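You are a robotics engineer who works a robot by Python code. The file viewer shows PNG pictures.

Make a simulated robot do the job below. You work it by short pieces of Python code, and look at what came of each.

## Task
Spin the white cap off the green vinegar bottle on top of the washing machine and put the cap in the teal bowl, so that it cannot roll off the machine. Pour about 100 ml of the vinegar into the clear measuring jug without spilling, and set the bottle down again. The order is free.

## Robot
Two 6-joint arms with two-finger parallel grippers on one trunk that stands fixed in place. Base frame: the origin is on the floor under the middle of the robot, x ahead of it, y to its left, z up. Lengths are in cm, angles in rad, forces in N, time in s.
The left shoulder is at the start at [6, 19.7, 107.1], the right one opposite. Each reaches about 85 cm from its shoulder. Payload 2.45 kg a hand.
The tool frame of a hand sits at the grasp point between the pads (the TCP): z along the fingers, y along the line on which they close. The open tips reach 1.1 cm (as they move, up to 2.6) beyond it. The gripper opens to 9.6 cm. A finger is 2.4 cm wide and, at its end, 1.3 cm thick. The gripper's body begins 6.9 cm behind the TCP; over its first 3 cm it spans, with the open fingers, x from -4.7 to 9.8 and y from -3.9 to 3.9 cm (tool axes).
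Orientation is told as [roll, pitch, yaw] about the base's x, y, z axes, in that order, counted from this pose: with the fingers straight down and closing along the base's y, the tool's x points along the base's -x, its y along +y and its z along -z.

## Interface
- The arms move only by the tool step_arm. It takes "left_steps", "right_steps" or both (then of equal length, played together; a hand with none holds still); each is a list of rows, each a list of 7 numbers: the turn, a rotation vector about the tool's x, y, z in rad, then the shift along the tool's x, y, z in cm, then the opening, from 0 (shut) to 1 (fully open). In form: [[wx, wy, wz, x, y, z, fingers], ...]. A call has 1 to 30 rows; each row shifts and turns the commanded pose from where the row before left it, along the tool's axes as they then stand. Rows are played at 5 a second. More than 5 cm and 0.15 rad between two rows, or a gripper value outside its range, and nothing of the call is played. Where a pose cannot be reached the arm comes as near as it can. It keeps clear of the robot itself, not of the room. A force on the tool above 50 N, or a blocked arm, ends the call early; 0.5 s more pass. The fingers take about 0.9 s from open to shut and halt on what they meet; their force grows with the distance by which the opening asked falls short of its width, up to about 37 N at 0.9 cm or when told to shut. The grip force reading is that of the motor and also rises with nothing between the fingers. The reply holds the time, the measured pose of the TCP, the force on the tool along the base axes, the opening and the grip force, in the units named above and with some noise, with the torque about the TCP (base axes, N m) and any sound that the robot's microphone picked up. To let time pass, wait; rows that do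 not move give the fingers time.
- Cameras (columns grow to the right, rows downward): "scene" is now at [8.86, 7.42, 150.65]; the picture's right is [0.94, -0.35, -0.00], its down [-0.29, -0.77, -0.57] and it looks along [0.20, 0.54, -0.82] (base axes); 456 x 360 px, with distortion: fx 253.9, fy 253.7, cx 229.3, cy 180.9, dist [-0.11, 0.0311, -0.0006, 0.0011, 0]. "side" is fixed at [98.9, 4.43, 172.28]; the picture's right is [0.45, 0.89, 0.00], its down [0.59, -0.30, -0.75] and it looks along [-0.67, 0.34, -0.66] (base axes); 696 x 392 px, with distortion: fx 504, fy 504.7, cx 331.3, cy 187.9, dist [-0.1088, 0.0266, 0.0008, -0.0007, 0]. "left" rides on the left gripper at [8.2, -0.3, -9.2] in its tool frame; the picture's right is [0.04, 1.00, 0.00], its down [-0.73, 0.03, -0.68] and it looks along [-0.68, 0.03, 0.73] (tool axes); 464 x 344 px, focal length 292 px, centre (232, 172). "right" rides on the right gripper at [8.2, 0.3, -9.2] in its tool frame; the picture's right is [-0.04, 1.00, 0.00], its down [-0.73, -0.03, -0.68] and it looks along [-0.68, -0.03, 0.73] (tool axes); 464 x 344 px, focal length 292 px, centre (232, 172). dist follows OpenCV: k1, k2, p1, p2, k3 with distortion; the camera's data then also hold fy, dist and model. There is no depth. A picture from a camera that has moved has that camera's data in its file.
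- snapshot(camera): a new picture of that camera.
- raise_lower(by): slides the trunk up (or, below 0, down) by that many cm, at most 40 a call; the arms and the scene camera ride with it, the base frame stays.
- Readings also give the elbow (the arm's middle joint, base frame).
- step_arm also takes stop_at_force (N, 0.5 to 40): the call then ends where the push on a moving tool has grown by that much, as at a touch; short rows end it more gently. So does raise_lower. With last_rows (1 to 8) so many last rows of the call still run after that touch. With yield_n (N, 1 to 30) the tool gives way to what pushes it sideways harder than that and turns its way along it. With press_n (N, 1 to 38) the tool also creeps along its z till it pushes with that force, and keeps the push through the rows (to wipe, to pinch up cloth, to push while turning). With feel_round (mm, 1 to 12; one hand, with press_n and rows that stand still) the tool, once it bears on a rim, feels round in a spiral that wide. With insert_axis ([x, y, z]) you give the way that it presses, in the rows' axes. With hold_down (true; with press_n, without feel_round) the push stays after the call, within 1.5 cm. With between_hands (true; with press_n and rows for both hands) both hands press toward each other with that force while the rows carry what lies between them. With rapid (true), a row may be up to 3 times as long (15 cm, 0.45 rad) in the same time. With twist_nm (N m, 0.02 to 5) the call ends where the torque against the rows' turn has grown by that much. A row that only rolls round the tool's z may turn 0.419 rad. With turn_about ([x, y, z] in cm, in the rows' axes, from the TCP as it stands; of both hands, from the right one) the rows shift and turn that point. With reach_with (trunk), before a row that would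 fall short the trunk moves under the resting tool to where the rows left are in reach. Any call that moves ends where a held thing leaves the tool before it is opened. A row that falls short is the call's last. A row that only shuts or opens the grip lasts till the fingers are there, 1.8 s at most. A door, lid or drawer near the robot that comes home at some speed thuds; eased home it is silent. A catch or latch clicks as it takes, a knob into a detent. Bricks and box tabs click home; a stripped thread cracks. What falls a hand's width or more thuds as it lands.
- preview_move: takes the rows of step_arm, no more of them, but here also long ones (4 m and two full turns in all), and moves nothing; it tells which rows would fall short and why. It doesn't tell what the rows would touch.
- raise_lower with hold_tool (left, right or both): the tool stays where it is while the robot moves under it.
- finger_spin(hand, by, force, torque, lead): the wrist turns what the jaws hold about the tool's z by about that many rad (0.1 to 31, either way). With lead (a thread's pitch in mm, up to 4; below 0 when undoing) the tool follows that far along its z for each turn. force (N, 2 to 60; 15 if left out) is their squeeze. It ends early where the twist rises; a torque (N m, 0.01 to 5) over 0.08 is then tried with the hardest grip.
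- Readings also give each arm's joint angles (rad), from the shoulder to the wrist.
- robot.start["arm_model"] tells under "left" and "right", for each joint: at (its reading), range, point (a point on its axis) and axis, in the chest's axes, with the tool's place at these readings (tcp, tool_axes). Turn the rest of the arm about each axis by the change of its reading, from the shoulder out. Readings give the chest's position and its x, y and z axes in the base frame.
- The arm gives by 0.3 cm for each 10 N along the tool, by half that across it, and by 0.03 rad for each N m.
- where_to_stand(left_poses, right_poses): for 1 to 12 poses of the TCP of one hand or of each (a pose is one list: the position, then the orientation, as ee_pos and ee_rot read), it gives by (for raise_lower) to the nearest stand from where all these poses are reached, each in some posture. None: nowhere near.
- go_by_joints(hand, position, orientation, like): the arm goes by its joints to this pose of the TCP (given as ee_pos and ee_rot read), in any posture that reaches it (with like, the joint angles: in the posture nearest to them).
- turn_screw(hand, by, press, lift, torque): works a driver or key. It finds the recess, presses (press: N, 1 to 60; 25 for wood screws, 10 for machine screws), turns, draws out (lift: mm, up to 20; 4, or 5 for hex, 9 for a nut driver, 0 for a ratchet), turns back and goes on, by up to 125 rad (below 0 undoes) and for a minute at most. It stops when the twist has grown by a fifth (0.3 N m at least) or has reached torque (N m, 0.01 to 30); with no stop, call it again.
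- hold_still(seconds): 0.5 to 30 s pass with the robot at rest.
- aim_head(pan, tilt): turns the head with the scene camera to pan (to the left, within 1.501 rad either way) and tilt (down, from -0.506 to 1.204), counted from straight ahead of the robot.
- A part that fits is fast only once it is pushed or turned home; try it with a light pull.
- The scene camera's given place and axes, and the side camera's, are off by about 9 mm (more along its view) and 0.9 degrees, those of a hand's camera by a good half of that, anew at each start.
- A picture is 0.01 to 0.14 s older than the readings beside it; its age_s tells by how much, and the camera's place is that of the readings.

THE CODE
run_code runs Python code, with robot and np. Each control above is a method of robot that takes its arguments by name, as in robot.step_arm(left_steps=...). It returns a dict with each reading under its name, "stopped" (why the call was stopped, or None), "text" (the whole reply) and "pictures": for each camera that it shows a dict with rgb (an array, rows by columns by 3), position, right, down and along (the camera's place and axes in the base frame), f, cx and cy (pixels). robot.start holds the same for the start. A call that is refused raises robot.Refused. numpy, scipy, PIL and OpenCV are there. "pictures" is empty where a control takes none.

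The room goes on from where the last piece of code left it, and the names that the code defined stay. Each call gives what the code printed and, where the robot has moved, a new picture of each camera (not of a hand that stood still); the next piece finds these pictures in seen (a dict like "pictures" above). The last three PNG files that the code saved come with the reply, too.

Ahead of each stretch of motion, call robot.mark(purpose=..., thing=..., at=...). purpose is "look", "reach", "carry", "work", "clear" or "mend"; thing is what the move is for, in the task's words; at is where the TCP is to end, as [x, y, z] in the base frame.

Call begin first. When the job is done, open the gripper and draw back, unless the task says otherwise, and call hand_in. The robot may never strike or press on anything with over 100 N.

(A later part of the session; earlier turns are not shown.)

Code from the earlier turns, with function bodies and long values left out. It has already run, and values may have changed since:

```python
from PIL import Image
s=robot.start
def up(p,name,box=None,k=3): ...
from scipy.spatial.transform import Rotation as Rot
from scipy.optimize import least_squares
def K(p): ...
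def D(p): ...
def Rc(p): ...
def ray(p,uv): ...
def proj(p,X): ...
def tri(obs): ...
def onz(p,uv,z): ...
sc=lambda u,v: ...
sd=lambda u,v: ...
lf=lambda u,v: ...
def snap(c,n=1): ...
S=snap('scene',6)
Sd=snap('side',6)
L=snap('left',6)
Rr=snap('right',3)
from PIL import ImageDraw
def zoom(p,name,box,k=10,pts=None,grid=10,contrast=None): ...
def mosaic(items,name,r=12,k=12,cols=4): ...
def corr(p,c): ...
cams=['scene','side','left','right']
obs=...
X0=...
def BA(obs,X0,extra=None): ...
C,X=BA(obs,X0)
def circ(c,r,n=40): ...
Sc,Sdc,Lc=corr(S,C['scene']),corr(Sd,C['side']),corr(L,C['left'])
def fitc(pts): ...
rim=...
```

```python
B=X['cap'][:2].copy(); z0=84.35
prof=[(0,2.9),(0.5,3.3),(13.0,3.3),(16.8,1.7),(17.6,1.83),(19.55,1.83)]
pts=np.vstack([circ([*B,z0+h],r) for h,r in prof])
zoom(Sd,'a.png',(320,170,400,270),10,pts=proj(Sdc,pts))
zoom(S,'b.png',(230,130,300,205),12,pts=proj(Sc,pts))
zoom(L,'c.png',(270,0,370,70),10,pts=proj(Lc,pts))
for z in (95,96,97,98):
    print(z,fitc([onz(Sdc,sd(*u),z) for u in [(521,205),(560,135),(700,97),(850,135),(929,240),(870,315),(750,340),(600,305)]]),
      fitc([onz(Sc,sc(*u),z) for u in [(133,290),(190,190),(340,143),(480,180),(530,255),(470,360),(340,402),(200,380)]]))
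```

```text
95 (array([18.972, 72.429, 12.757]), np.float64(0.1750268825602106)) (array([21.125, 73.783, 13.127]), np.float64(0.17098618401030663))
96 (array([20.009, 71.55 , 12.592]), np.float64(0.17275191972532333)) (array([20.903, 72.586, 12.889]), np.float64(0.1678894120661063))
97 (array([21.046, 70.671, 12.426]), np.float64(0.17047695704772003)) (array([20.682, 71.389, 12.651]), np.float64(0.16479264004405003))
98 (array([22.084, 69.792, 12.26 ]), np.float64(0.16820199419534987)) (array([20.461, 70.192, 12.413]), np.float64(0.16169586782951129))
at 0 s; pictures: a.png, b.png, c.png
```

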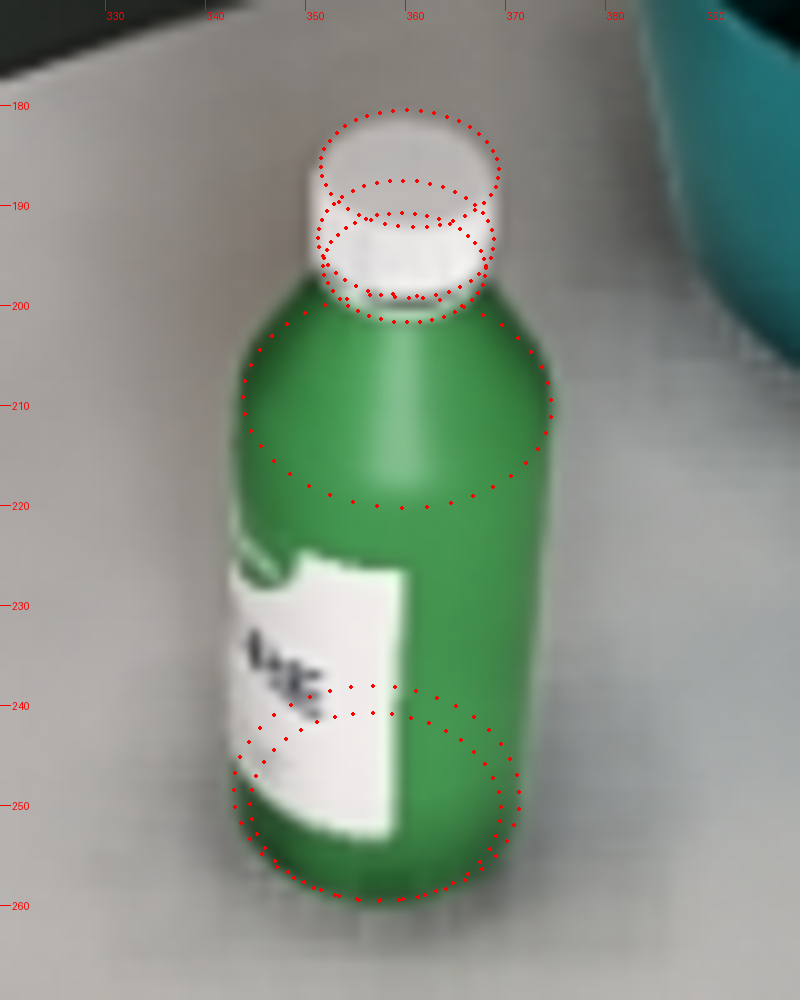

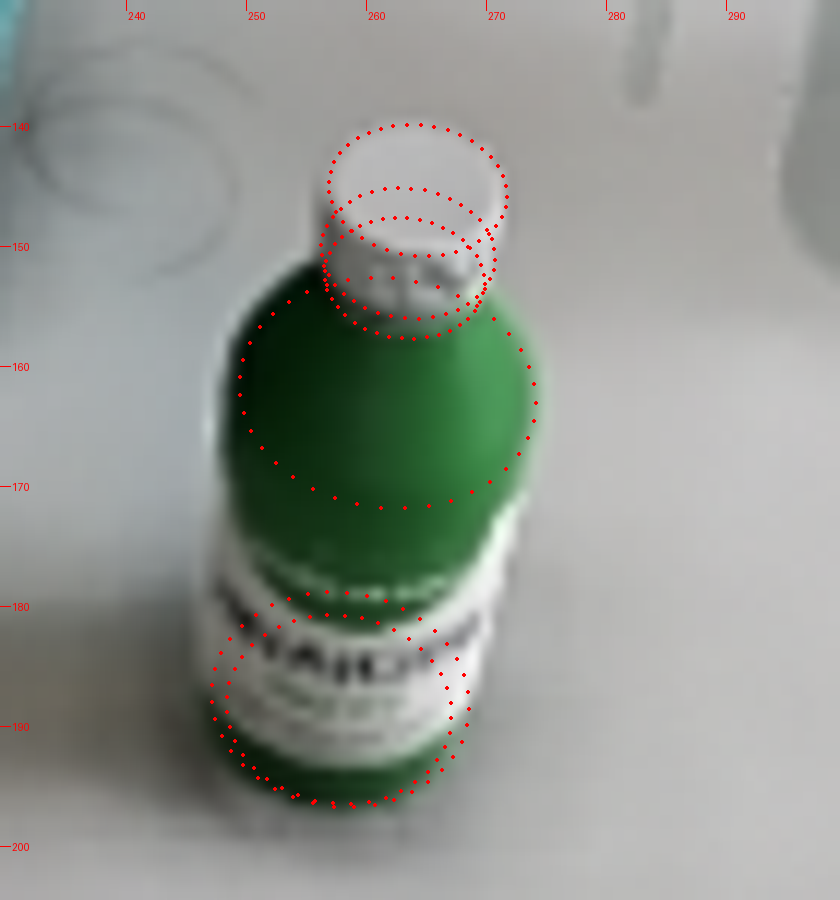

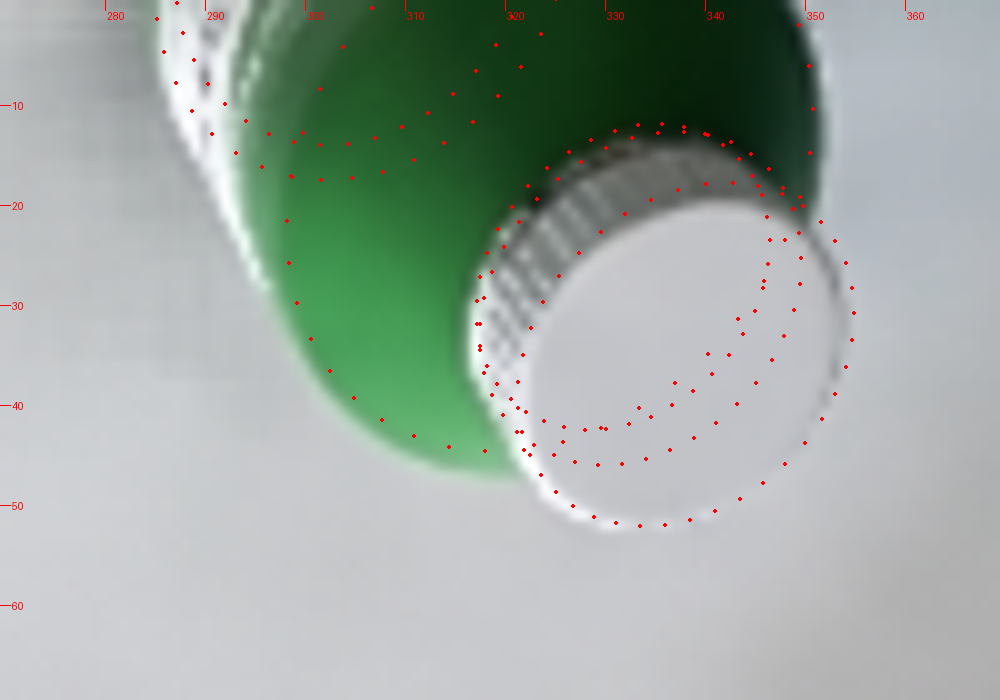

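```python
AM=s['arm_model']; R0=np.diag([-1.,1,-1])
def rpy2R(e): return Rot.from_euler('xyz',e).as_matrix()@R0
def R2rpy(R): return Rot.from_matrix(R@R0.T).as_euler('xyz')
chest=np.array(s['chest position'])
def fk(h,q,ch=None):
    ch=chest if ch is None else ch
    m=AM[h]; R=np.eye(3); t=np.zeros(3); pts=[]
    for i in range(7):
        p=np.array(m['point'][i]); pts.append(R@p+t+ch)
        a=np.array(m['axis'][i])
        if not a.any(): continue
        Ri=Rot.from_rotvec(a/np.linalg.norm(a)*(q[i]-m['at'][i])).as_matrix()
        t=t+R@(p-Ri@p); R=R@Ri
    return R@np.array(m['tcp'])+t+ch, R@np.array(m['tool_axes']).T, np.array(pts)
idx=[0,1,3,4,5,6]
def ik(h,p,R,q0,ch=None):
    rg=np.array(AM[h]['range'])[idx]
    def f(x):
        q=np.zeros(7);q[idx]=x; pp,RR,_=fk(h,q,ch)
        return np.r_[pp-p,30*Rot.from_matrix(RR@R.T).as_rotvec()]
    o=least_squares(f,np.clip(np.array(q0)[idx],rg[:,0]+1e-3,rg[:,1]-1e-3),bounds=(rg[:,0],rg[:,1]),max_nfev=60)
    q=np.zeros(7);q[idx]=o.x; return q,np.linalg.norm(o.fun)
for e in (0.035,0.1,0.2,0.3,0.4,0.6,1.0,2.56):
    _,_,pts=fk('right',[0,0,0,e,0,0,0]); print(e,np.linalg.norm(pts[5]-pts[1]))
def sideR(head,pitch=0):
    h=np.radians(head);p=np.radians(pitch)
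    z=np.array([np.cos(h)*np.cos(p),np.sin(h)*np.cos(p),-np.sin(p)]); y=np.array([np.sin(h),-np.cos(h),0]); return np.c_[np.cross(y,z),y,z]
print(sideR(90))
qr=np.array(s['right_joint angles']); ql=np.array(s['left_joint angles'])
for dz in (0,-10,-20):
  ch=chest+[0,0,dz]
  for head in (70,90,110):
    for pitch in (0,20):
        R=sideR(head,pitch); p=np.array([*B,92]); q,e=ik('right',p,R,[-1.1,1.2,0,0.8,0,-.5,0],ch)
        print(dz,head,pitch,q,round(e,2),fk('right',q,ch)[2][3],fk('right',q,ch)[2][5])
for head in (70,90,110):
    for pitch in (0,20):
        print(head,pitch,robot.where_to_stand(right_poses=[[*B,92,*R2rpy(sideR(head,pitch))]])['text'])
```

```text
0.035 62.113113539351644
0.1 62.275964912746076
0.2 62.39883772711335
0.3 62.36671584359096
0.4 62.179681052050604
0.6 61.34317149062076
1.0 57.85840674531801
2.56 25.025499829668863
[[ 0.  1.  0.]
 [ 0. -0.  1.]
 [ 1.  0. -0.]]
0 70 0 [-1.115  1.499  0.     1.546 -0.078 -1.147  3.002] 0.69 [ 20.894   9.185 116.424] [23.666 24.094 92.007]
0 70 20 [-1.137  1.335  0.     1.567 -0.013 -0.657  2.995] 0.0 [ 20.102   7.373 121.627] [24.407 25.296 99.573]
0 90 0 [-0.936  1.51   0.     1.426  2.448  1.059  0.139] 0.0 [ 26.032   6.366 114.998] [31.544 22.705 92.003]
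0 90 20 [-0.985  1.353  0.     1.458  2.321  0.617  0.316] 0.0 [ 24.563   5.315 120.238] [31.543 24.043 99.583]
0 110 0 [-0.825  1.612  0.     1.088 -1.297 -1.082 -2.567] 0.0 [ 28.669   5.091 110.908] [39.113 24.042 91.989]
0 110 20 [-0.882  1.458  0.     1.148  1.541  0.777  0.862] 0.0 [ 27.469   4.751 116.276] [38.659 25.301 99.585]
-10 70 0 [-1.154  1.253  0.     1.652 -0.035 -1.006  3.002] 0.75 [ 19.406   6.25  114.116] [23.524 24.183 92.033]
-10 70 20 [-1.168  1.12   0.     1.594  0.036 -0.469  2.973] 0.0 [ 18.495   3.892 117.823] [24.407 25.296 99.573]
-10 90 0 [-0.98   1.272  0.     1.537  2.445  0.953  0.226] 0.0 [ 24.475   3.973 112.625] [31.543 22.705 92.003]
-10 90 20 [-1.024  1.147  0.     1.486  2.145  0.494  0.564] 0.0 [ 22.7     2.467 116.389] [31.541 24.043 99.584]
-10 110 0 [-0.871  1.381  0.     1.22  -1.308 -1.035 -2.464] 0.0 [ 27.69    3.547 108.59 ] [39.114 24.042 91.988]
-10 110 20 [-0.922  1.268  0.     1.181  1.411  0.769  1.089] 0.0 [ 26.007   2.874 112.358] [38.657 25.3   99.585]
-20 70 0 [-1.184  1.043  0.     1.652 -0.002 -0.796  3.002] 0.58 [ 17.653   2.405 109.846] [23.516 24.205 92.054]
-20 70 20 [-1.195  0.956  0.     1.515  0.165 -0.228  2.86 ] 0.0 [ 16.863   0.466 111.932] [24.406 25.297 99.574]
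-20 90 0 [-1.019  1.073  0.     1.538  2.38   0.794  0.381] 0.0 [ 22.369   0.89  108.316] [31.542 22.705 92.004]
-20 90 20 [-1.058  0.993  0.     1.404  1.715  0.389  1.068] 0.0 [ 20.772  -0.281 110.473] [31.536 24.044 99.585]
-20 110 0 [-0.911  1.203  0.     1.221 -1.381 -0.972 -2.266] 0.0 [ 25.986   1.558 104.163] [39.115 24.043 91.988]
-20 110 20 [-0.959  1.139  0.     1.083  1.209  0.802  1.409] 0.0 [ 24.389   1.245 106.217] [38.655 25.299 99.584]
solution.py:74: UserWarning: Gimbal lock detected. Setting third angle to zero since it is not possible to uniquely determine all angles.
70 0 by: None
70 20 by: None
90 0 by: None
90 20 by: None
110 0 by: None
110 20 by: None
at 0 s; pictures: scene, side
```

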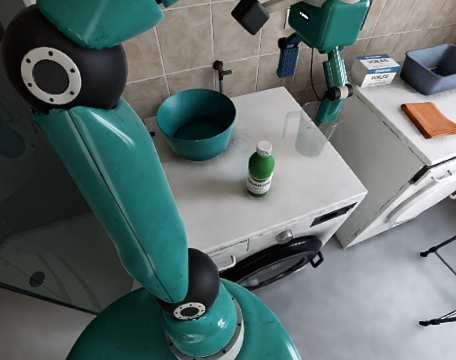

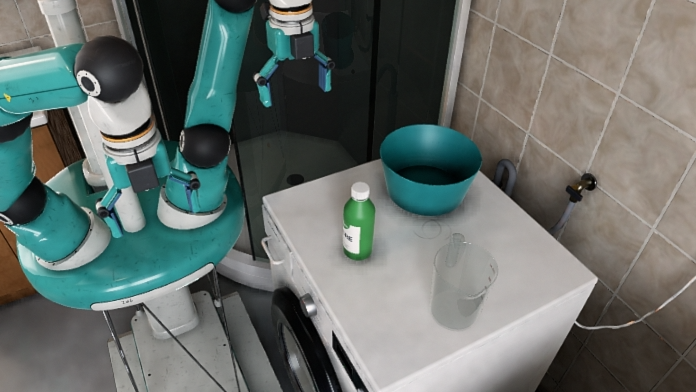

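```python
import warnings; warnings.filterwarnings('ignore')
def rows_between(p0,Ra,p1,Rb,g):
    return [*Rot.from_matrix(Ra.T@Rb).as_rotvec(),*(Ra.T@(np.array(p1)-p0)),g]
pr=np.array(s['right_ee_pos']);Rr0=rpy2R(s['right_ee_rot'])
pl=np.array(s['left_ee_pos']);Rl0=rpy2R(s['left_ee_rot'])
for head,pitch in ((90,0),(90,20),(110,10),(80,30)):
    r=robot.preview_move(right_steps=[[float(v) for v in rows_between(pr,Rr0,[*B,93],sideR(head,pitch),1)]])
    print(head,pitch,r['text'])
print(r.keys())
print(robot.where_to_stand(right_poses=[[*pr,0,0,0]])['text'])
print(robot.where_to_stand(left_poses=[[*B,103,0,0,0]])['text'])
up(Sd,'a.png',(0,0,348,392),3)
```

```text
90 0 right hand would fall short: row 1 (row 1: the arm would meet the robot's body; short by 26.9 cm and 1.082 rad; no clear posture reaches the last pose from here; with reach_with the robot looks for a place from which the rows are in reach)
90 20 right hand would fall short: row 1 (row 1: the arm would meet the robot's body; short by 48.1 cm and 1.763 rad; no clear posture reaches the last pose from here; with reach_with the robot looks for a place from which the rows are in reach)
110 10 right hand would fall short: row 1 (row 1: the arm would meet the robot's body; short by 50.3 cm and 1.728 rad; no clear posture reaches the last pose from here; with reach_with the robot looks for a place from which the rows are in reach)
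80 30 right hand would fall short: row 1 (row 1: the arm would meet the robot's body; short by 47.6 cm and 1.798 rad; no clear posture reaches the last pose from here; with reach_with the robot looks for a place from which the rows are in reach)
dict_keys(['stopped', 'text', 'right hand would fall short', 'pictures'])
by: None
by: 0.0
at 0 s; pictures: scene, side, a.png
```

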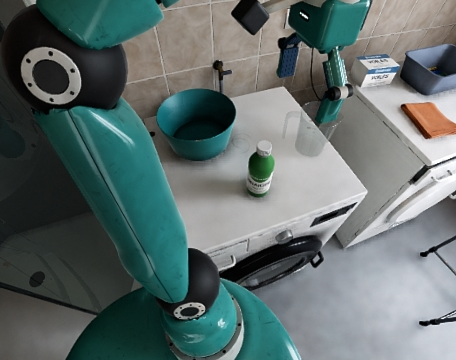

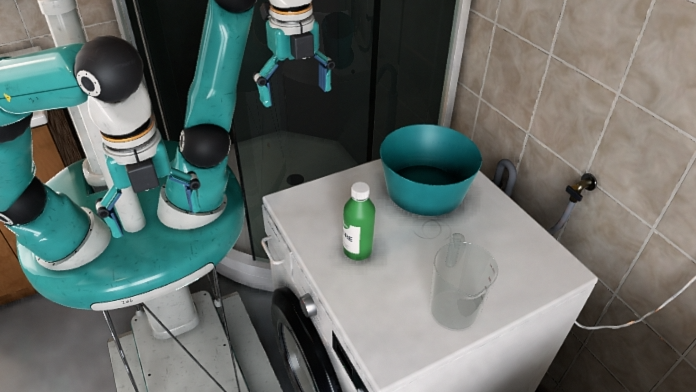

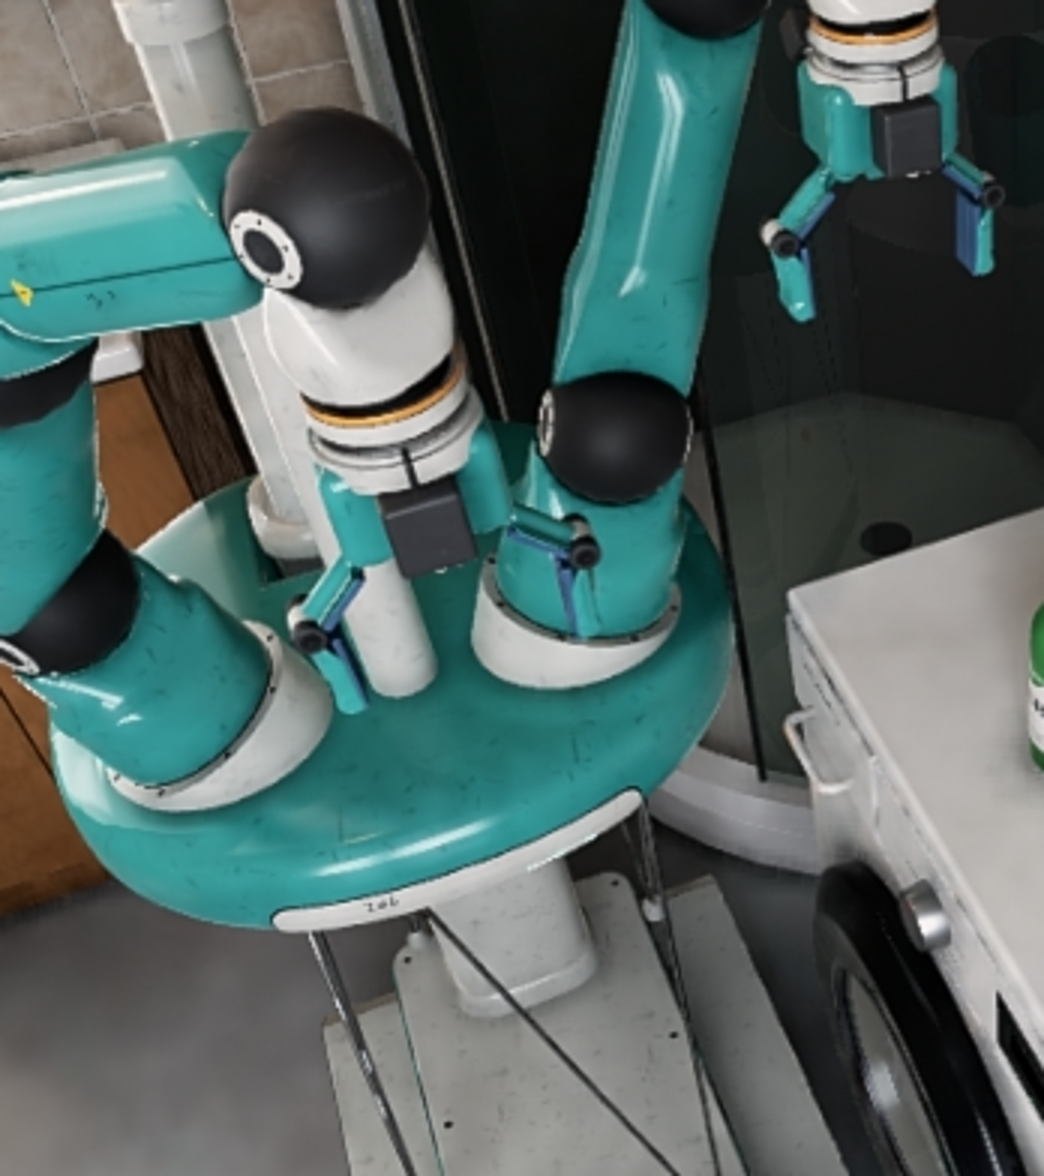

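```python
def wts(h,poses):
    ps=[[float(v) for v in (*p,*R2rpy(R))] for p,R in poses]
    return robot.where_to_stand(**{h+'_poses':ps})['text'].replace('by: ','')
for p in ([43,-20,124],[43,-5,124],[43,0,124],[43,5,124],[43,5,110],[43,15,105],[50,15,100],[45,25,100]):
    print(p,wts('right',[(p,R0)]))
for head in (90,110,125,140):
    print(head,[wts('right',[([*B,93],sideR(head,pitch))]) for pitch in (0,15,30,45)])
for p in ([50,10,100],[50,20,100],[50,30,100],[45,40,100],[40,40,100],[35,40,100]):
    print(p,wts('right',[(p,sideR(90,10))]))
for head in (-90,-60,-30,0,30,60,90,120,150,180):
    print('L',head,[wts('left',[([*B,93],sideR(head,pitch))]) for pitch in (1,15,30,45)])
```

```text
[43, -20, 124] 0.0
[43, -5, 124] 0.0
[43, 0, 124] 0.0
[43, 5, 124] 0.0
[43, 5, 110] 0.0
[43, 15, 105] None
[50, 15, 100] None
[45, 25, 100] None
90 ['None', 'None', 'None', 'None']
110 ['None', 'None', 'None', 'None']
125 ['None', 'None', 'None', 'None']
140 ['None', 'None', 'None', 'None']
[50, 10, 100] 0.0
[50, 20, 100] 0.0
[50, 30, 100] 0.0
[45, 40, 100] None
[40, 40, 100] None
[35, 40, 100] None
L -90 ['None', '-10.0', '0.0', '0.0']
L -60 ['0.0', '0.0', '0.0', '0.0']
L -30 ['0.0', '0.0', '0.0', '0.0']
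L 0 ['0.0', '0.0', '0.0', '0.0']
L 30 ['-40.0', '-40.0', '-30.0', '-20.0']
L 60 ['-40.0', '-30.0', '-30.0', '-20.0']
L 90 ['0.0', '0.0', '0.0', '0.0']
L 120 ['0.0', '0.0', '0.0', '0.0']
L 150 ['None', '0.0', '0.0', '0.0']
L 180 ['None', 'None', '0.0', '0.0']
at 0 s; pictures: scene, side
```

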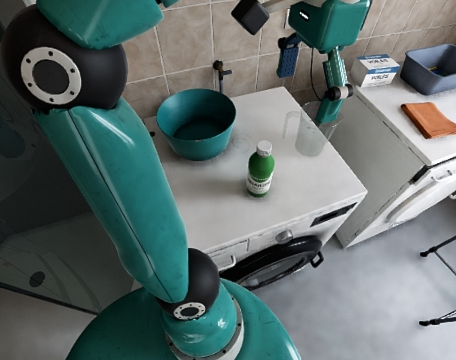

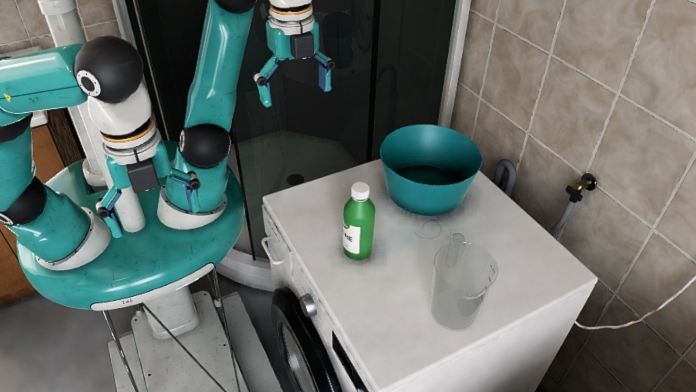

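```python
import time
t=time.time()
for q2 in (0.3,0.7,1.0,1.3,1.5,1.7,1.9):
    out=[]
    for q1 in (-0.6,-0.7,-0.75,-0.8,-0.85,-0.9,-1.0,-1.1):
        q=[q1,q2,0,0.8,1.5,0.8,0.5]
        p,R,_=fk('right',q); out.append(wts('right',[(p,R)]))
    print(q2,out,round(time.time()-t))
```

```text
0.3 ['None', 'None', 'None', 'None', 'None', 'None', 'None', 'None'] 1
0.7 ['None', 'None', 'None', 'None', 'None', 'None', 'None', 'None'] 3
1.0 ['None', 'None', 'None', 'None', 'None', 'None', 'None', 'None'] 4
1.3 ['None', 'None', 'None', 'None', 'None', 'None', 'None', 'None'] 5
1.5 ['None', 'None', 'None', 'None', 'None', 'None', 'None', 'None'] 7
1.7 ['None', 'None', 'None', 'None', 'None', 'None', 'None', 'None'] 8
1.9 ['None', 'None', 'None', 'None', 'None', 'None', 'None', 'None'] 10
at 0 s; pictures: scene, side
```

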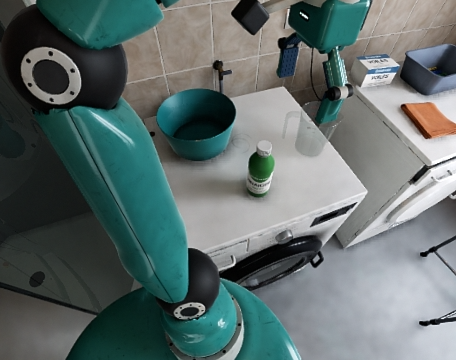

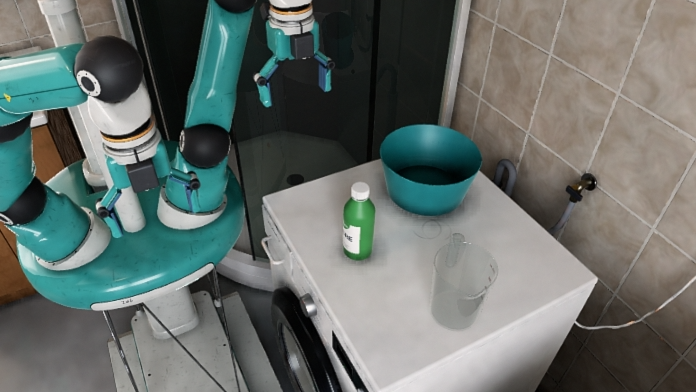

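```python
for q2 in (0.3,0.7,1.0,1.3,1.5,1.7,1.9):
    out=[]
    for q1 in (-0.5,-0.6,-0.7,-0.75,-0.8,-0.85,-0.9,-0.95,-1.0,-1.1):
        q=[q1,q2,0,1.2,1.5,0.8,0.5]
        p,R,_=fk('right',q); out.append(wts('right',[(p,R)]))
    print(q2,out)
for p,R in (([43,5,110],R0),([43,15,105],R0),([50,15,100],R0),([50,30,100],sideR(90,10)),([45,40,100],sideR(90,10))):
    print(p,ik('right',np.array(p),R,[-.8,1.2,0,1,0.5,1,0]))
def prev(h,p0,Ra,wps,g=1):
    rows=[]
    for p,R in wps:
        rows.append([float(v) for v in rows_between(p0,Ra,p,R,g)]); p0,Ra=np.array(p,float),R
    return robot.preview_move(**{h+'_steps':rows})['text']
print(prev('right',pr,Rr0,[([43,5,105],R0)]+[([43,y,105],R0) for y in range(7,25,2)]))
```

```text
0.3 ['0.0', '0.0', '0.0', '0.0', '0.0', '0.0', '0.0', '0.0', '0.0', 'None']
0.7 ['0.0', '0.0', '0.0', '0.0', 'None', 'None', 'None', 'None', 'None', 'None']
1.0 ['0.0', '0.0', 'None', 'None', 'None', 'None', 'None', 'None', 'None', 'None']
1.3 ['0.0', 'None', 'None', 'None', 'None', 'None', 'None', 'None', 'None', 'None']
1.5 ['None', 'None', 'None', 'None', 'None', 'None', 'None', 'None', 'None', 'None']
1.7 ['None', 'None', 'None', 'None', 'None', 'None', 'None', 'None', 'None', 'None']
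1.9 ['None', 'None', 'None', 'None', 'None', 'None', 'None', 'None', 'None', 'None']
[43, 5, 110] (array([-0.709,  0.603,  0.   ,  1.466, -0.272,  1.316,  0.81 ]), np.float64(1.1223837396177258e-13))
[43, 15, 105] (array([-0.817,  0.868,  0.   ,  1.257, -0.247,  1.286,  0.919]), np.float64(2.777867610041298e-14))
[50, 15, 100] (array([-0.708,  1.074,  0.   ,  0.998, -0.272,  1.313,  0.811]), np.float64(1.4667660554434953e-11))
[50, 30, 100] (array([-0.517,  1.176,  0.   ,  1.401,  1.694,  0.861,  0.661]), np.float64(1.9387521713798598e-14))
[45, 40, 100] (array([-0.723,  1.294,  0.   ,  1.261,  1.869,  0.747,  0.658]), np.float64(2.627983277540051e-12))
right hand would fall short: row 4, 5, 6, 7, 8, 9, 10 (row 4: the arm would meet the robot's body; short by 1.2 cm and 0.0 rad; no clear posture reaches the last pose from here; with reach_with the robot looks for a place from which the rows are in reach)
at 0 s; pictures: scene, side
```

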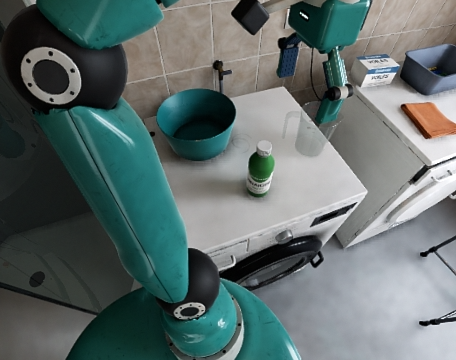

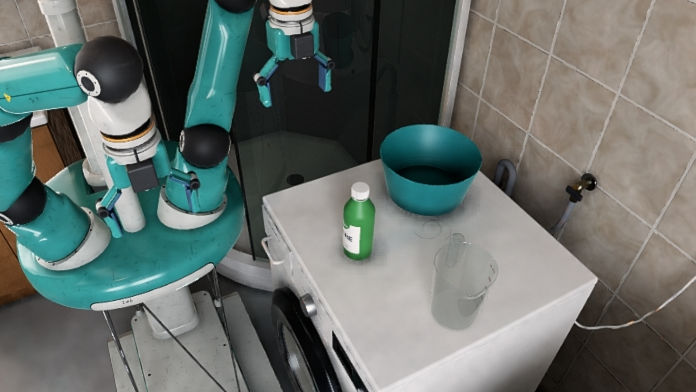

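```python
def mkrows(p0,Ra,wps,g=1):
    rows=[]
    for p,R in wps:
        rows.append([float(v) for v in rows_between(p0,Ra,p,R,g)]); p0,Ra=np.array(p,float),R
    return rows
w=[([43,5,105],R0)]+[([43,y,105],R0) for y in range(7,25,2)]
for lp in ([29,60,125],[31.5,45,104],[10,60,125]):
    print(lp,robot.preview_move(right_steps=mkrows(pr,Rr0,w),left_steps=mkrows(pl,Rl0,[(lp,R0)]*len(w)))['text'])
def jpath(h,qs,n=5):
    out=[]
    for a,b in zip(qs[:-1],qs[1:]):
        for t in np.linspace(0,1,n+1)[1:]:
            q=np.array(a)*(1-t)+np.array(b)*t; out.append(q)
    return out
for q2 in (0.7,1.0,1.3,1.5):
  for q4 in (0.6,1.2):
    qa=[-0.3,q2,0,q4,0,1.0,0.7]; qb=[-1.2,q2,0,q4,0,1.0,0.7]
    Q=jpath('right',[qr,[-.3,.7,0,.82,-.2,1.6,.7],qa],4)+jpath('right',[qa,qb],18)
    tx=robot.preview_move(right_steps=mkrows(pr,Rr0,[fk('right',q)[:2] for q in Q]))['text']
    import re
    m=re.search(r'\(row (\d+): ([^;]*);',tx)
    if m:
        q=Q[int(m.group(1))-1]; p,R,pts=fk('right',q); print(q2,q4,q,m.group(2),pts[3],pts[5],p)
    else: print(q2,q4,tx)
```

```text
[29, 60, 125] right hand would fall short: row 4, 5, 6, 7, 8, 9, 10 (row 4: the arm would meet the robot's body; short by 1.0 cm and 0.0 rad; no clear posture reaches the last pose from here; with reach_with the robot looks for a place from which the rows are in reach)
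[31.5, 45, 104] right hand would fall short: row 4, 5, 6, 7, 8, 9, 10 (row 4: the arm would meet the robot's body; short by 1.0 cm and 0.0 rad; no clear posture reaches the last pose from here; with reach_with the robot looks for a place from which the rows are in reach)
[10, 60, 125] right hand would fall short: row 4, 5, 6, 7, 8, 9, 10 (row 4: the arm would meet the robot's body; short by 1.0 cm and 0.0 rad; no clear posture reaches the last pose from here; with reach_with the robot looks for a place from which the rows are in reach)
0.7 0.6 [-0.8  0.7  0.   0.6  0.   1.   0.7] the arm would meet the robot's body [ 22.98  -11.22  135.016] [ 41.46    2.869 151.933] [ 52.986  19.063 142.134]
0.7 1.2 [-0.8  0.7  0.   1.2  0.   1.   0.7] the arm would meet the robot's body [ 22.98  -11.22  135.016] [ 42.585   9.751 136.441] [ 46.296  20.699 117.535]
1.0 0.6 [-0.65  1.    0.    0.6   0.    1.    0.7 ] the arm would meet the robot's body [ 30.019  -7.66  127.573] [ 52.796   7.675 136.073] [ 61.905  20.675 120.611]
1.0 1.2 [-0.65  1.    0.    1.2   0.    1.    0.7 ] the arm would meet the robot's body [ 30.019  -7.66  127.573] [ 50.045  11.409 119.73 ] [49.033 18.256 98.679]
1.3 0.6 [-0.55  1.3   0.    0.6   0.    1.    0.7 ] the arm would meet the robot's body [ 34.382  -5.18  118.299] [ 58.372  10.645 117.847] [62.908 20.622 98.587]
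1.3 1.2 [-0.55  1.3   0.    1.2   0.    1.    0.7 ] the arm would meet the robot's body [ 34.382  -5.18  118.299] [ 51.367  11.705 102.406] [44.756 15.001 81.514]
1.5 0.6 [-0.5  1.5  0.   0.6  0.   1.   0.7] the arm would meet the robot's body [ 35.602  -4.032 111.579] [ 58.786  11.75  105.284] [59.611 19.752 84.636]
1.5 1.2 [-0.5  1.5  0.   1.2  0.   1.   0.7] the arm would meet the robot's body [ 35.602  -4.032 111.579] [49.126 11.226 91.319] [38.838 12.379 71.726]
at 0 s; pictures: scene, side
```

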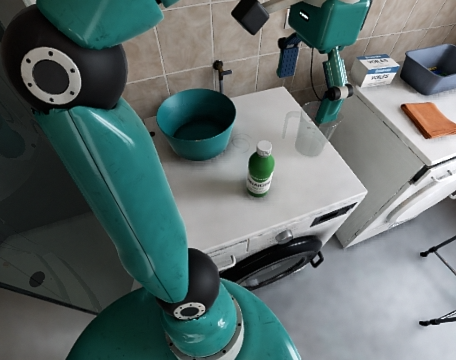

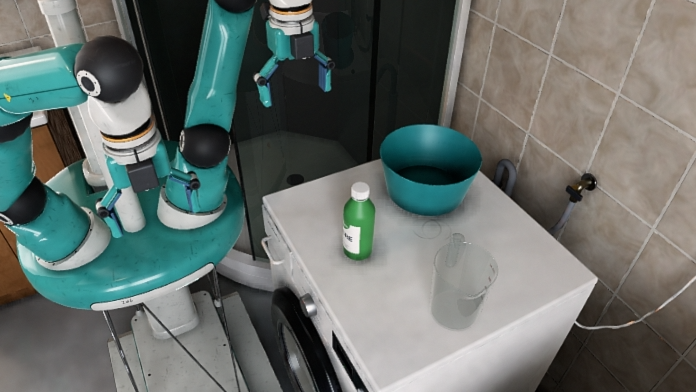

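```python
print('tap',tri([(Sc,sc(440,22)),(Sdc,sd(1357,325))]))
def onax(p,uv,ax,val):
    o,d=ray(p,uv); return o+d*(val-o[ax])/d[ax]
for uv in [(470,2),(449,125),(457,2),(440,120)]: print(onax(Sdc,uv,1,97))
for uv in [(228,262),(245,275),(268,285)]: print(onz(Sdc,uv,8))
for uv in [(0,288),(90,313)]: print(onz(Sc,uv,12))
from scipy.spatial.transform import Slerp
def interp(p0,Ra,p1,Rb,n):
    sl=Slerp([0,1],Rot.from_matrix([Ra,Rb])); return [((1-t)*np.array(p0,float)+t*np.array(p1,float),sl(t).as_matrix()) for t in np.linspace(0,1,n+1)[1:]]
def simpath(h,q,p0,Ra,wps,n=5,ch=None,show=True):
    for p1,Rb in wps:
        for p,R in interp(p0,Ra,p1,Rb,n):
            q,e=ik(h,p,R,q,ch); pts=fk(h,q,ch)[2]
            if show: print(np.round(p,1),np.round(q[idx],2),round(e,2),np.round(pts[3]),np.round(pts[5]))
        if show: print()
        p0,Ra=p1,Rb
    return q
Rz=lambda a:Rot.from_rotvec([0,0,a]).as_matrix()
G=sideR(-5,4)
wps=[([27,45.3,112],G),([*B,92.6],G),([*B,98],G),([44,35,100],sideR(-30,4)),([48,7,100],sideR(-60,4)),([55,40,101],sideR(0,4)),([55,41,105],Rot.from_rotvec([-1.6,0,0]).as_matrix()@sideR(0,4))]
simpath('left',ql,pl,Rl0,wps)
print(prev('left',pl,Rl0,wps))
```

```text
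tap (array([ 40.709, 109.687,  88.356]), [0.23, 0.23])
[ -3.283  97.    122.27 ]
[-3.143 97.    82.441]
[ -8.538  97.    120.416]
[-7.795 97.    81.538]
[-45.243  27.391   8.   ]
[-35.411  31.601   8.   ]
[-26.402  38.324   8.   ]
[-103.226   75.068   12.   ]
[-54.197  45.982  12.   ]
[ 28.8  35.2 125.4] [ 0.42 -0.21  1.51  0.09  1.8   0.04] 0.0 [  3.  30. 139.] [ 27.  44. 146.]
[ 28.4  37.7 122.1] [ 0.91 -0.19  1.67  0.51  1.76  0.05] 0.0 [  4.  29. 139.] [ 22.  52. 137.]
[ 27.9  40.2 118.7] [ 1.26 -0.14  1.91  0.83  1.74  0.12] 0.0 [  6.  30. 139.] [ 14.  55. 128.]
[ 27.5  42.8 115.4] [ 1.49 -0.09  2.17  1.12  1.68  0.24] 0.0 [  6.  32. 139.] [  8.  53. 119.]
[ 27.   45.3 112. ] [ 1.62 -0.07  2.45  1.43  1.57  0.4 ] 0.0 [  6.  33. 138.] [  5.  47. 114.]

[ 27.9  45.2 108.1] [1.58 0.06 2.48 1.46 1.53 0.25] 0.0 [  6.  37. 136.] [  6.  47. 110.]
[ 28.8  45.1 104.2] [1.54 0.2  2.48 1.5  1.5  0.11] 0.0 [  6.  40. 134.] [  7.  47. 106.]
[ 29.7  45.  100.4] [ 1.51  0.35  2.47  1.54  1.48 -0.02] 0.0 [  7.  44. 130.] [  8.  47. 102.]
[30.6 45.  96.5] [ 1.48  0.49  2.43  1.58  1.47 -0.13] 0.0 [  8.  47. 127.] [ 9. 47. 98.]
[31.5 44.9 92.6] [ 1.46  0.64  2.38  1.62  1.47 -0.22] 0.0 [  9.  50. 123.] [10. 47. 94.]

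[31.5 44.9 93.7] [ 1.45  0.6   2.39  1.61  1.47 -0.2 ] 0.0 [  9.  49. 124.] [10. 47. 95.]
[31.5 44.9 94.8] [ 1.45  0.56  2.41  1.61  1.47 -0.17] 0.0 [  9.  48. 125.] [10. 47. 96.]
[31.5 44.9 95.8] [ 1.45  0.52  2.42  1.61  1.46 -0.15] 0.0 [  8.  48. 126.] [10. 47. 97.]
[31.5 44.9 96.9] [ 1.45  0.48  2.43  1.61  1.46 -0.12] 0.0 [  8.  47. 127.] [10. 47. 98.]
[31.5 44.9 98. ] [ 1.45  0.44  2.45  1.61  1.46 -0.09] 0.0 [  8.  46. 128.] [ 10.  47. 100.]

[34.  42.9 98.4] [ 1.35  0.43  2.44  1.61  1.43 -0.07] 0.0 [ 10.  46. 129.] [ 12.  47. 100.]
[36.5 40.9 98.8] [ 1.25  0.43  2.41  1.62  1.39 -0.04] 0.0 [ 11.  45. 129.] [ 15.  47. 100.]
[39.  38.9 99.2] [1.15 0.43 2.38 1.62 1.36 0.  ] 0.0 [ 13.  45. 129.] [ 18.  46. 101.]
[41.5 37.  99.6] [1.05 0.44 2.34 1.61 1.33 0.05] 0.0 [ 15.  44. 129.] [ 21.  46. 101.]
[ 44.  35. 100.] [0.95 0.46 2.28 1.6  1.3  0.11] 0.0 [ 16.  43. 129.] [ 25.  46. 102.]

[ 44.8  29.4 100. ] [0.84 0.47 2.34 1.63 1.26 0.06] 0.0 [ 18.  42. 129.] [ 27.  42. 102.]
[ 45.6  23.8 100. ] [0.7  0.5  2.37 1.67 1.23 0.01] 0.0 [ 21.  41. 129.] [ 29.  39. 102.]
[ 46.4  18.2 100. ] [ 0.55  0.54  2.38  1.72  1.2  -0.01] 0.0 [ 23.  39. 129.] [ 32.  35. 102.]
[ 47.2  12.6 100. ] [ 0.4   0.6   2.36  1.77  1.18 -0.02] 0.0 [ 26.  37. 128.] [ 34.  30. 102.]
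[ 48.   7. 100.] [0.25 0.66 2.31 1.82 1.15 0.  ] 0.0 [ 29.  34. 128.] [ 37.  26. 102.]

[ 49.4  13.6 100.2] [ 0.38  0.6   2.35  1.9   1.18 -0.05] 0.0 [ 26.  36. 129.] [ 35.  30. 102.]
[ 50.8  20.2 100.4] [ 0.49  0.55  2.36  2.01  1.2  -0.08] 0.0 [ 24.  38. 129.] [ 33.  33. 102.]
[ 52.2  26.8 100.6] [ 0.57  0.52  2.35  2.13  1.21 -0.09] 0.0 [ 23.  39. 129.] [ 32.  36. 102.]
[ 53.6  33.4 100.8] [ 0.62  0.51  2.31  2.28  1.21 -0.1 ] 0.0 [ 22.  40. 129.] [ 32.  38. 102.]
[ 55.  40. 101.] [ 0.65  0.51  2.23  2.46  1.19 -0.1 ] 0.0 [ 22.  40. 129.] [ 33.  40. 103.]

[ 55.   40.2 101.8] [0.66 0.49 2.22 2.41 1.17 0.25] 0.0 [ 21.  40. 129.] [ 33.  41. 103.]
[ 55.   40.4 102.6] [0.67 0.47 2.21 2.37 1.16 0.61] 0.0 [ 20.  40. 130.] [ 33.  41. 104.]
[ 55.   40.6 103.4] [0.68 0.46 2.2  2.34 1.16 0.95] 0.0 [ 20.  40. 130.] [ 33.  42. 104.]
[ 55.   40.8 104.2] [0.68 0.45 2.19 2.32 1.17 1.29] 0.0 [ 20.  40. 130.] [ 33.  42. 105.]
[ 55.  41. 105.] [0.69 0.44 2.18 2.31 1.18 1.63] 0.0 [ 20.  40. 130.] [ 33.  43. 105.]

every row is in reach
at 0 s; pictures: scene, side
```

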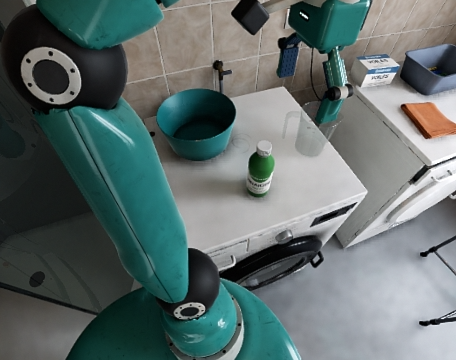

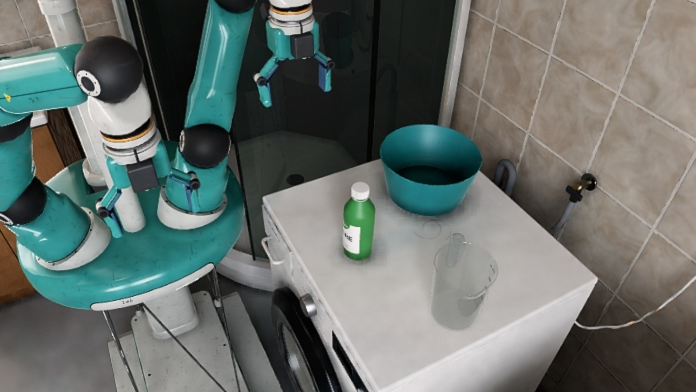

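```python
U=np.array([47,5.,99.])
def rollR(R,a): return R@Rz(a)
HR=rollR(sideR(100,0),-np.pi/2); print(HR)
HP=np.array([50,21,96.])
wr=[([47,5,110],R0),([47,5,116],R0),(HP,HR)]
simpath('right',qr,pr,Rr0,wr,4); print(prev('right',pr,Rr0,wr))
HR2=sideR(100,0)
wr2=[([47,5,110],R0),([47,5,116],R0),(HP,HR2)]
simpath('right',qr,pr,Rr0,wr2,4); print(prev('right',pr,Rr0,wr2))
HL=sideR(-80,0)
wl=[([27,45.3,112],G),([*B,92.6],G),([27,45.3,112],G),([44,32,108],sideR(-50,2)),(HP-6*HL[:,2],HL),(HP,HL),(HP-6*HL[:,2],HL),([38,42,115],sideR(-60,40)),([21,70,108],sideR(-30,90)),([21,71,87.5],sideR(-30,90))]
simpath('left',ql,pl,Rl0,wl,3); print(prev('left',pl,Rl0,wl))
wl=[([27,45.3,112],G),([*B,98],G),([44,35,99],sideR(-30,4)),(U,sideR(-60,4)),(U,sideR(-60,4))]
print(robot.preview_move(left_steps=mkrows(pl,Rl0,wl),right_steps=mkrows(pr,Rr0,[(pr,Rr0)]*4+[([47,5,110],R0)],0.6))['text'])
```

```text
[[-0.985  0.    -0.174]
 [-0.174  0.     0.985]
 [ 0.     1.     0.   ]]
[ 44.5   5.1 120.6] [-0.75  0.67  1.   -0.26  1.72  0.74] 0.0 [ 23. -13. 135.] [ 44.   5. 143.]
[ 45.3   5.1 117.1] [-0.72  0.66  1.12 -0.26  1.59  0.74] 0.0 [ 24. -13. 135.] [ 45.   5. 139.]
[ 46.2   5.  113.5] [-0.69  0.67  1.22 -0.27  1.48  0.74] 0.0 [ 24. -14. 135.] [ 46.   5. 136.]
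[ 47.   5. 110.] [-0.66  0.7   1.29 -0.28  1.38  0.74] 0.0 [ 25. -14. 134.] [ 47.   5. 132.]

[ 47.    5.  111.5] [-0.67  0.7   1.24 -0.28  1.43  0.74] 0.0 [ 25. -14. 134.] [ 47.   5. 134.]
[ 47.   5. 113.] [-0.67  0.7   1.19 -0.27  1.48  0.73] 0.0 [ 25. -13. 134.] [ 47.   5. 135.]
[ 47.    5.  114.5] [-0.68  0.7   1.14 -0.27  1.53  0.72] 0.0 [ 25. -13. 134.] [ 47.   5. 137.]
[ 47.   5. 116.] [-0.69  0.71  1.08 -0.27  1.59  0.72] 0.0 [ 25. -13. 134.] [ 47.   5. 138.]

[ 47.8   9.  111. ] [-0.57  0.65  1.35  0.06  1.16  0.52] 0.0 [ 26. -16. 134.] [ 49.   1. 131.]
[ 48.5  13.  106. ] [-0.44  0.72  1.53  0.57  0.87  0.02] 0.0 [ 28. -18. 132.] [ 50.  -3. 122.]
[ 49.2  17.  101. ] [-0.34  0.93  1.57  1.17  0.92 -0.63] 0.0 [ 33. -17. 127.] [ 52.  -3. 109.]
[50. 21. 96.] [-0.28  1.27  1.37  1.48  1.22 -0.98] 0.0 [ 38. -13. 116.] [54. -1. 96.]

every row is in reach
[ 44.5   5.1 120.6] [-0.75  0.67  1.   -0.26  1.72  0.74] 0.0 [ 23. -13. 135.] [ 44.   5. 143.]
[ 45.3   5.1 117.1] [-0.72  0.66  1.12 -0.26  1.59  0.74] 0.0 [ 24. -13. 135.] [ 45.   5. 139.]
[ 46.2   5.  113.5] [-0.69  0.67  1.22 -0.27  1.48  0.74] 0.0 [ 24. -14. 135.] [ 46.   5. 136.]
[ 47.   5. 110.] [-0.66  0.7   1.29 -0.28  1.38  0.74] 0.0 [ 25. -14. 134.] [ 47.   5. 132.]

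[ 47.    5.  111.5] [-0.67  0.7   1.24 -0.28  1.43  0.74] 0.0 [ 25. -14. 134.] [ 47.   5. 134.]
[ 47.   5. 113.] [-0.67  0.7   1.19 -0.27  1.48  0.73] 0.0 [ 25. -13. 134.] [ 47.   5. 135.]
[ 47.    5.  114.5] [-0.68  0.7   1.14 -0.27  1.53  0.72] 0.0 [ 25. -13. 134.] [ 47.   5. 137.]
[ 47.   5. 116.] [-0.69  0.71  1.08 -0.27  1.59  0.72] 0.0 [ 25. -13. 134.] [ 47.   5. 138.]

[ 47.8   9.  111. ] [-0.54  0.84  1.01  0.12  1.54  0.85] 0.0 [ 29. -13. 130.] [ 54.   2. 131.]
[ 48.5  13.  106. ] [-0.41  0.95  1.1   0.51  1.39  0.89] 0.0 [ 33. -14. 127.] [ 58.  -1. 121.]
[ 49.2  17.  101. ] [-0.32  1.08  1.26  0.96  1.23  0.79] 0.0 [ 36. -15. 122.] [ 57.  -2. 109.]
[50. 21. 96.] [-0.28  1.27  1.37  1.48  1.22  0.59] 0.0 [ 38. -13. 116.] [54. -1. 96.]

every row is in reach
[ 28.5  36.8 123.2] [ 0.76 -0.2   1.61  0.38  1.77  0.04] 0.0 [  4.  29. 139.] [ 24.  50. 140.]
[ 27.8  41.1 117.6] [ 1.35 -0.12  1.99  0.93  1.72  0.16] 0.0 [  6.  31. 139.] [ 12.  55. 125.]
[ 27.   45.3 112. ] [ 1.62 -0.07  2.45  1.43  1.57  0.4 ] 0.0 [  6.  33. 138.] [  5.  47. 114.]

[ 28.5  45.2 105.5] [1.55 0.16 2.48 1.49 1.51 0.16] 0.0 [  6.  39. 135.] [  6.  47. 107.]
[30.  45.  99.1] [ 1.5   0.4   2.46  1.55  1.48 -0.06] 0.0 [  7.  45. 129.] [  8.  47. 101.]
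[31.5 44.9 92.6] [ 1.46  0.64  2.38  1.62  1.47 -0.22] 0.0 [  9.  50. 123.] [10. 47. 94.]

[30.  45.  99.1] [ 1.5   0.4   2.46  1.55  1.48 -0.06] 0.0 [  7.  45. 129.] [  8.  47. 101.]
[ 28.5  45.2 105.5] [1.55 0.16 2.48 1.49 1.51 0.16] 0.0 [  6.  39. 135.] [  6.  47. 107.]
[ 27.   45.3 112. ] [ 1.62 -0.07  2.45  1.43  1.57  0.4 ] 0.0 [  6.  33. 138.] [  5.  47. 114.]

[ 32.7  40.9 110.7] [1.34 0.02 2.4  1.39 1.5  0.39] 0.0 [  7.  35. 137.] [ 12.  48. 112.]
[ 38.3  36.4 109.3] [1.08 0.16 2.28 1.36 1.44 0.42] 0.0 [ 10.  38. 135.] [ 20.  49. 110.]
[ 44.  32. 108.] [0.85 0.33 2.09 1.29 1.42 0.5 ] 0.0 [ 15.  40. 132.] [ 30.  49. 109.]

[ 45.7  30.3 104. ] [0.79 0.51 1.94 1.19 1.46 0.49] 0.0 [ 20.  42. 128.] [ 35.  49. 105.]
[ 47.3  28.6 100. ] [0.73 0.7  1.75 1.08 1.53 0.52] 0.0 [ 24.  43. 124.] [ 40.  49. 100.]
[49.  26.9 96. ] [0.67 0.89 1.53 0.99 1.61 0.57] 0.0 [ 28.  43. 118.] [45. 49. 96.]

[49.3 24.9 96. ] [0.64 0.88 1.57 1.01 1.57 0.55] 0.0 [ 29.  42. 119.] [45. 47. 96.]
[49.7 23.  96. ] [0.6  0.88 1.61 1.04 1.53 0.53] 0.0 [ 29.  41. 119.] [46. 45. 96.]
[50. 21. 96.] [0.56 0.88 1.65 1.07 1.5  0.51] 0.0 [ 30.  40. 119.] [46. 43. 96.]

[49.7 23.  96. ] [0.6  0.88 1.61 1.04 1.53 0.53] 0.0 [ 29.  41. 119.] [46. 45. 96.]
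[49.3 24.9 96. ] [0.64 0.88 1.57 1.01 1.57 0.55] 0.0 [ 29.  42. 119.] [45. 47. 96.]
[49.  26.9 96. ] [0.67 0.89 1.53 0.99 1.61 0.57] 0.0 [ 28.  43. 118.] [45. 49. 96.]

[ 45.3  31.9 102.3] [0.75 0.56 1.69 0.88 1.5  0.71] 0.0 [ 21.  42. 127.] [ 39.  53. 107.]
[ 41.7  37.  108.7] [0.81 0.29 1.69 0.75 1.48 0.92] 0.0 [ 15.  39. 133.] [ 34.  55. 119.]
[ 38.  42. 115.] [0.86 0.11 1.57 0.59 1.53 1.12] 0.0 [ 11.  36. 136.] [ 30.  57. 129.]

[ 32.3  51.3 112.7] [1.01 0.13 1.43 0.35 1.53 1.21] 0.0 [ 10.  37. 136.] [ 25.  61. 131.]
[ 26.7  60.7 110.3] [1.13 0.2  1.26 0.12 1.49 1.3 ] 0.0 [ 10.  40. 134.] [ 23.  66. 132.]
[ 21.  70. 108.] [ 1.21  0.34  1.06 -0.12  1.42  1.41] 0.0 [ 11.  43. 131.] [ 21.  70. 130.]

[ 21.   70.3 101.2] [ 1.23  0.38  1.21 -0.12  1.22  1.41] 0.0 [ 11.  44. 130.] [ 21.  70. 123.]
[21.  70.7 94.3] [ 1.25  0.47  1.3  -0.13  1.05  1.42] 0.0 [ 12.  46. 128.] [ 21.  71. 116.]
[21.  71.  87.5] [ 1.26  0.58  1.33 -0.13  0.9   1.42] 0.0 [ 13.  48. 125.] [ 21.  71. 110.]

every row is in reach
every row is in reach
at 0 s; pictures: scene, side
```

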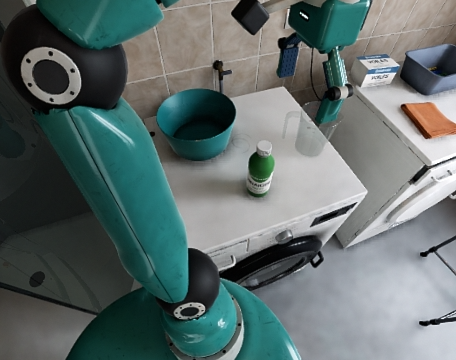

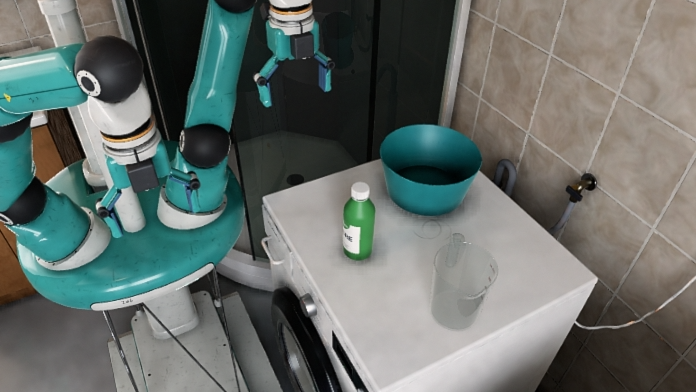

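```python
from scipy.interpolate import PchipInterpolator, CubicSpline
from scipy.spatial.transform import RotationSpline
cur={'left':(pl.copy(),Rl0.copy()),'right':(pr.copy(),Rr0.copy())}; grip={'left':1.,'right':1.}; last=s; LOG=[]
def meas(h,r=None):
    r=r or last; return np.array(r[h+'_ee_pos']),rpy2R(r[h+'_ee_rot'])
def smooth(h,wps,n=None,v=3.5,w=0.12,start=None):
    p0,Ra=start or cur[h]; Ps=np.array([p0]+[np.array(p,float) for p,_ in wps]); Rs=[Ra]+[R for _,R in wps]
    d=[max(np.linalg.norm(Ps[i+1]-Ps[i])/v,Rot.from_matrix(Rs[i].T@Rs[i+1]).magnitude()/w,1e-3) for i in range(len(wps))]
    T=np.r_[0,np.cumsum(d)]
    if n is None: n=int(np.ceil(T[-1]*1.25))+2
    u=(np.arange(n)+.5)/n; vel=np.minimum(1,np.minimum(u,1-u)/0.22); vel=np.sin(vel*np.pi/2); t=np.cumsum(vel); t=t/t[-1]*T[-1]
    fp=PchipInterpolator(T,Ps); qs=[Rot.from_matrix(R).as_quat() for R in Rs]
    for i in range(1,len(qs)):
        if qs[i]@qs[i-1]<0: qs[i]=-qs[i]
    fq=PchipInterpolator(T,np.array(qs))
    return [(fp(x),Rot.from_quat(fq(x)).as_matrix()) for x in t]
def report(r,hs):
    print('t',r['time_s'],'stopped',r['stopped'],'chest',r.get('chest position'))
    for h in hs:
        p,R=meas(h,r)
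        print(h,p,'err',p-cur[h][0],Rot.from_matrix(cur[h][1].T@R).as_rotvec(),'F',r[h+'_wrist_force'],'T',r[h+'_ft_torque'],'w',r[h+'_grip_width'],r[h+'_grip_force'],'q',r[h+'_joint angles'])
    for k in r:
        if k not in s: print(k,r[k])
def play(paths,g=None,**kw):
    global last
    a={}; g=g or {}
    for h,w in paths.items():
        rows=mkrows(*cur[h],w); gg=g.get(h,grip[h])
        gs=gg if np.ndim(gg) else [gg]*len(rows)
        for row,x in zip(rows,gs): row[6]=float(x)
        a[h+'_steps']=rows
    r=robot.step_arm(**a,**kw); last=r; LOG.append(r)
    for h,w in paths.items():
        grip[h]=a[h+'_steps'][-1][6]
        cur[h]=meas(h,r) if r['stopped'] else (np.array(w[-1][0],float),w[-1][1])
    report(r,paths); return r
pre=np.array([26.5,45.3,102.5])
w=smooth('left',[([27,43.5,113],sideR(-4,22)),(pre,G)]); print(len(w),prev('left',*cur['left'],w))
robot.mark(purpose='reach',thing='green vinegar bottle',at=[31.5,44.9,92.6])
r=play({'left':w}); print(r['text'])
```

```text
Traceback (most recent call last):
  File "code15", line 39, in <module>
    w=smooth('left',[([27,43.5,113],sideR(-4,22)),(pre,G)]); print(len(w),prev('left',*cur['left'],w))
                                                                          ~~~~^^^^^^^^^^^^^^^^^^^^^^^
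  File "code11", line 14, in prev
    return robot.preview_move(**{h+'_steps':rows})['text']
           ~~~~~~~~~~~~~~~~~~^^^^^^^^^^^^^^^^^^^^^
Refused: the rows must be a list of 1 to 30 entries
at 0 s; pictures: none, as the robot has not moved
```

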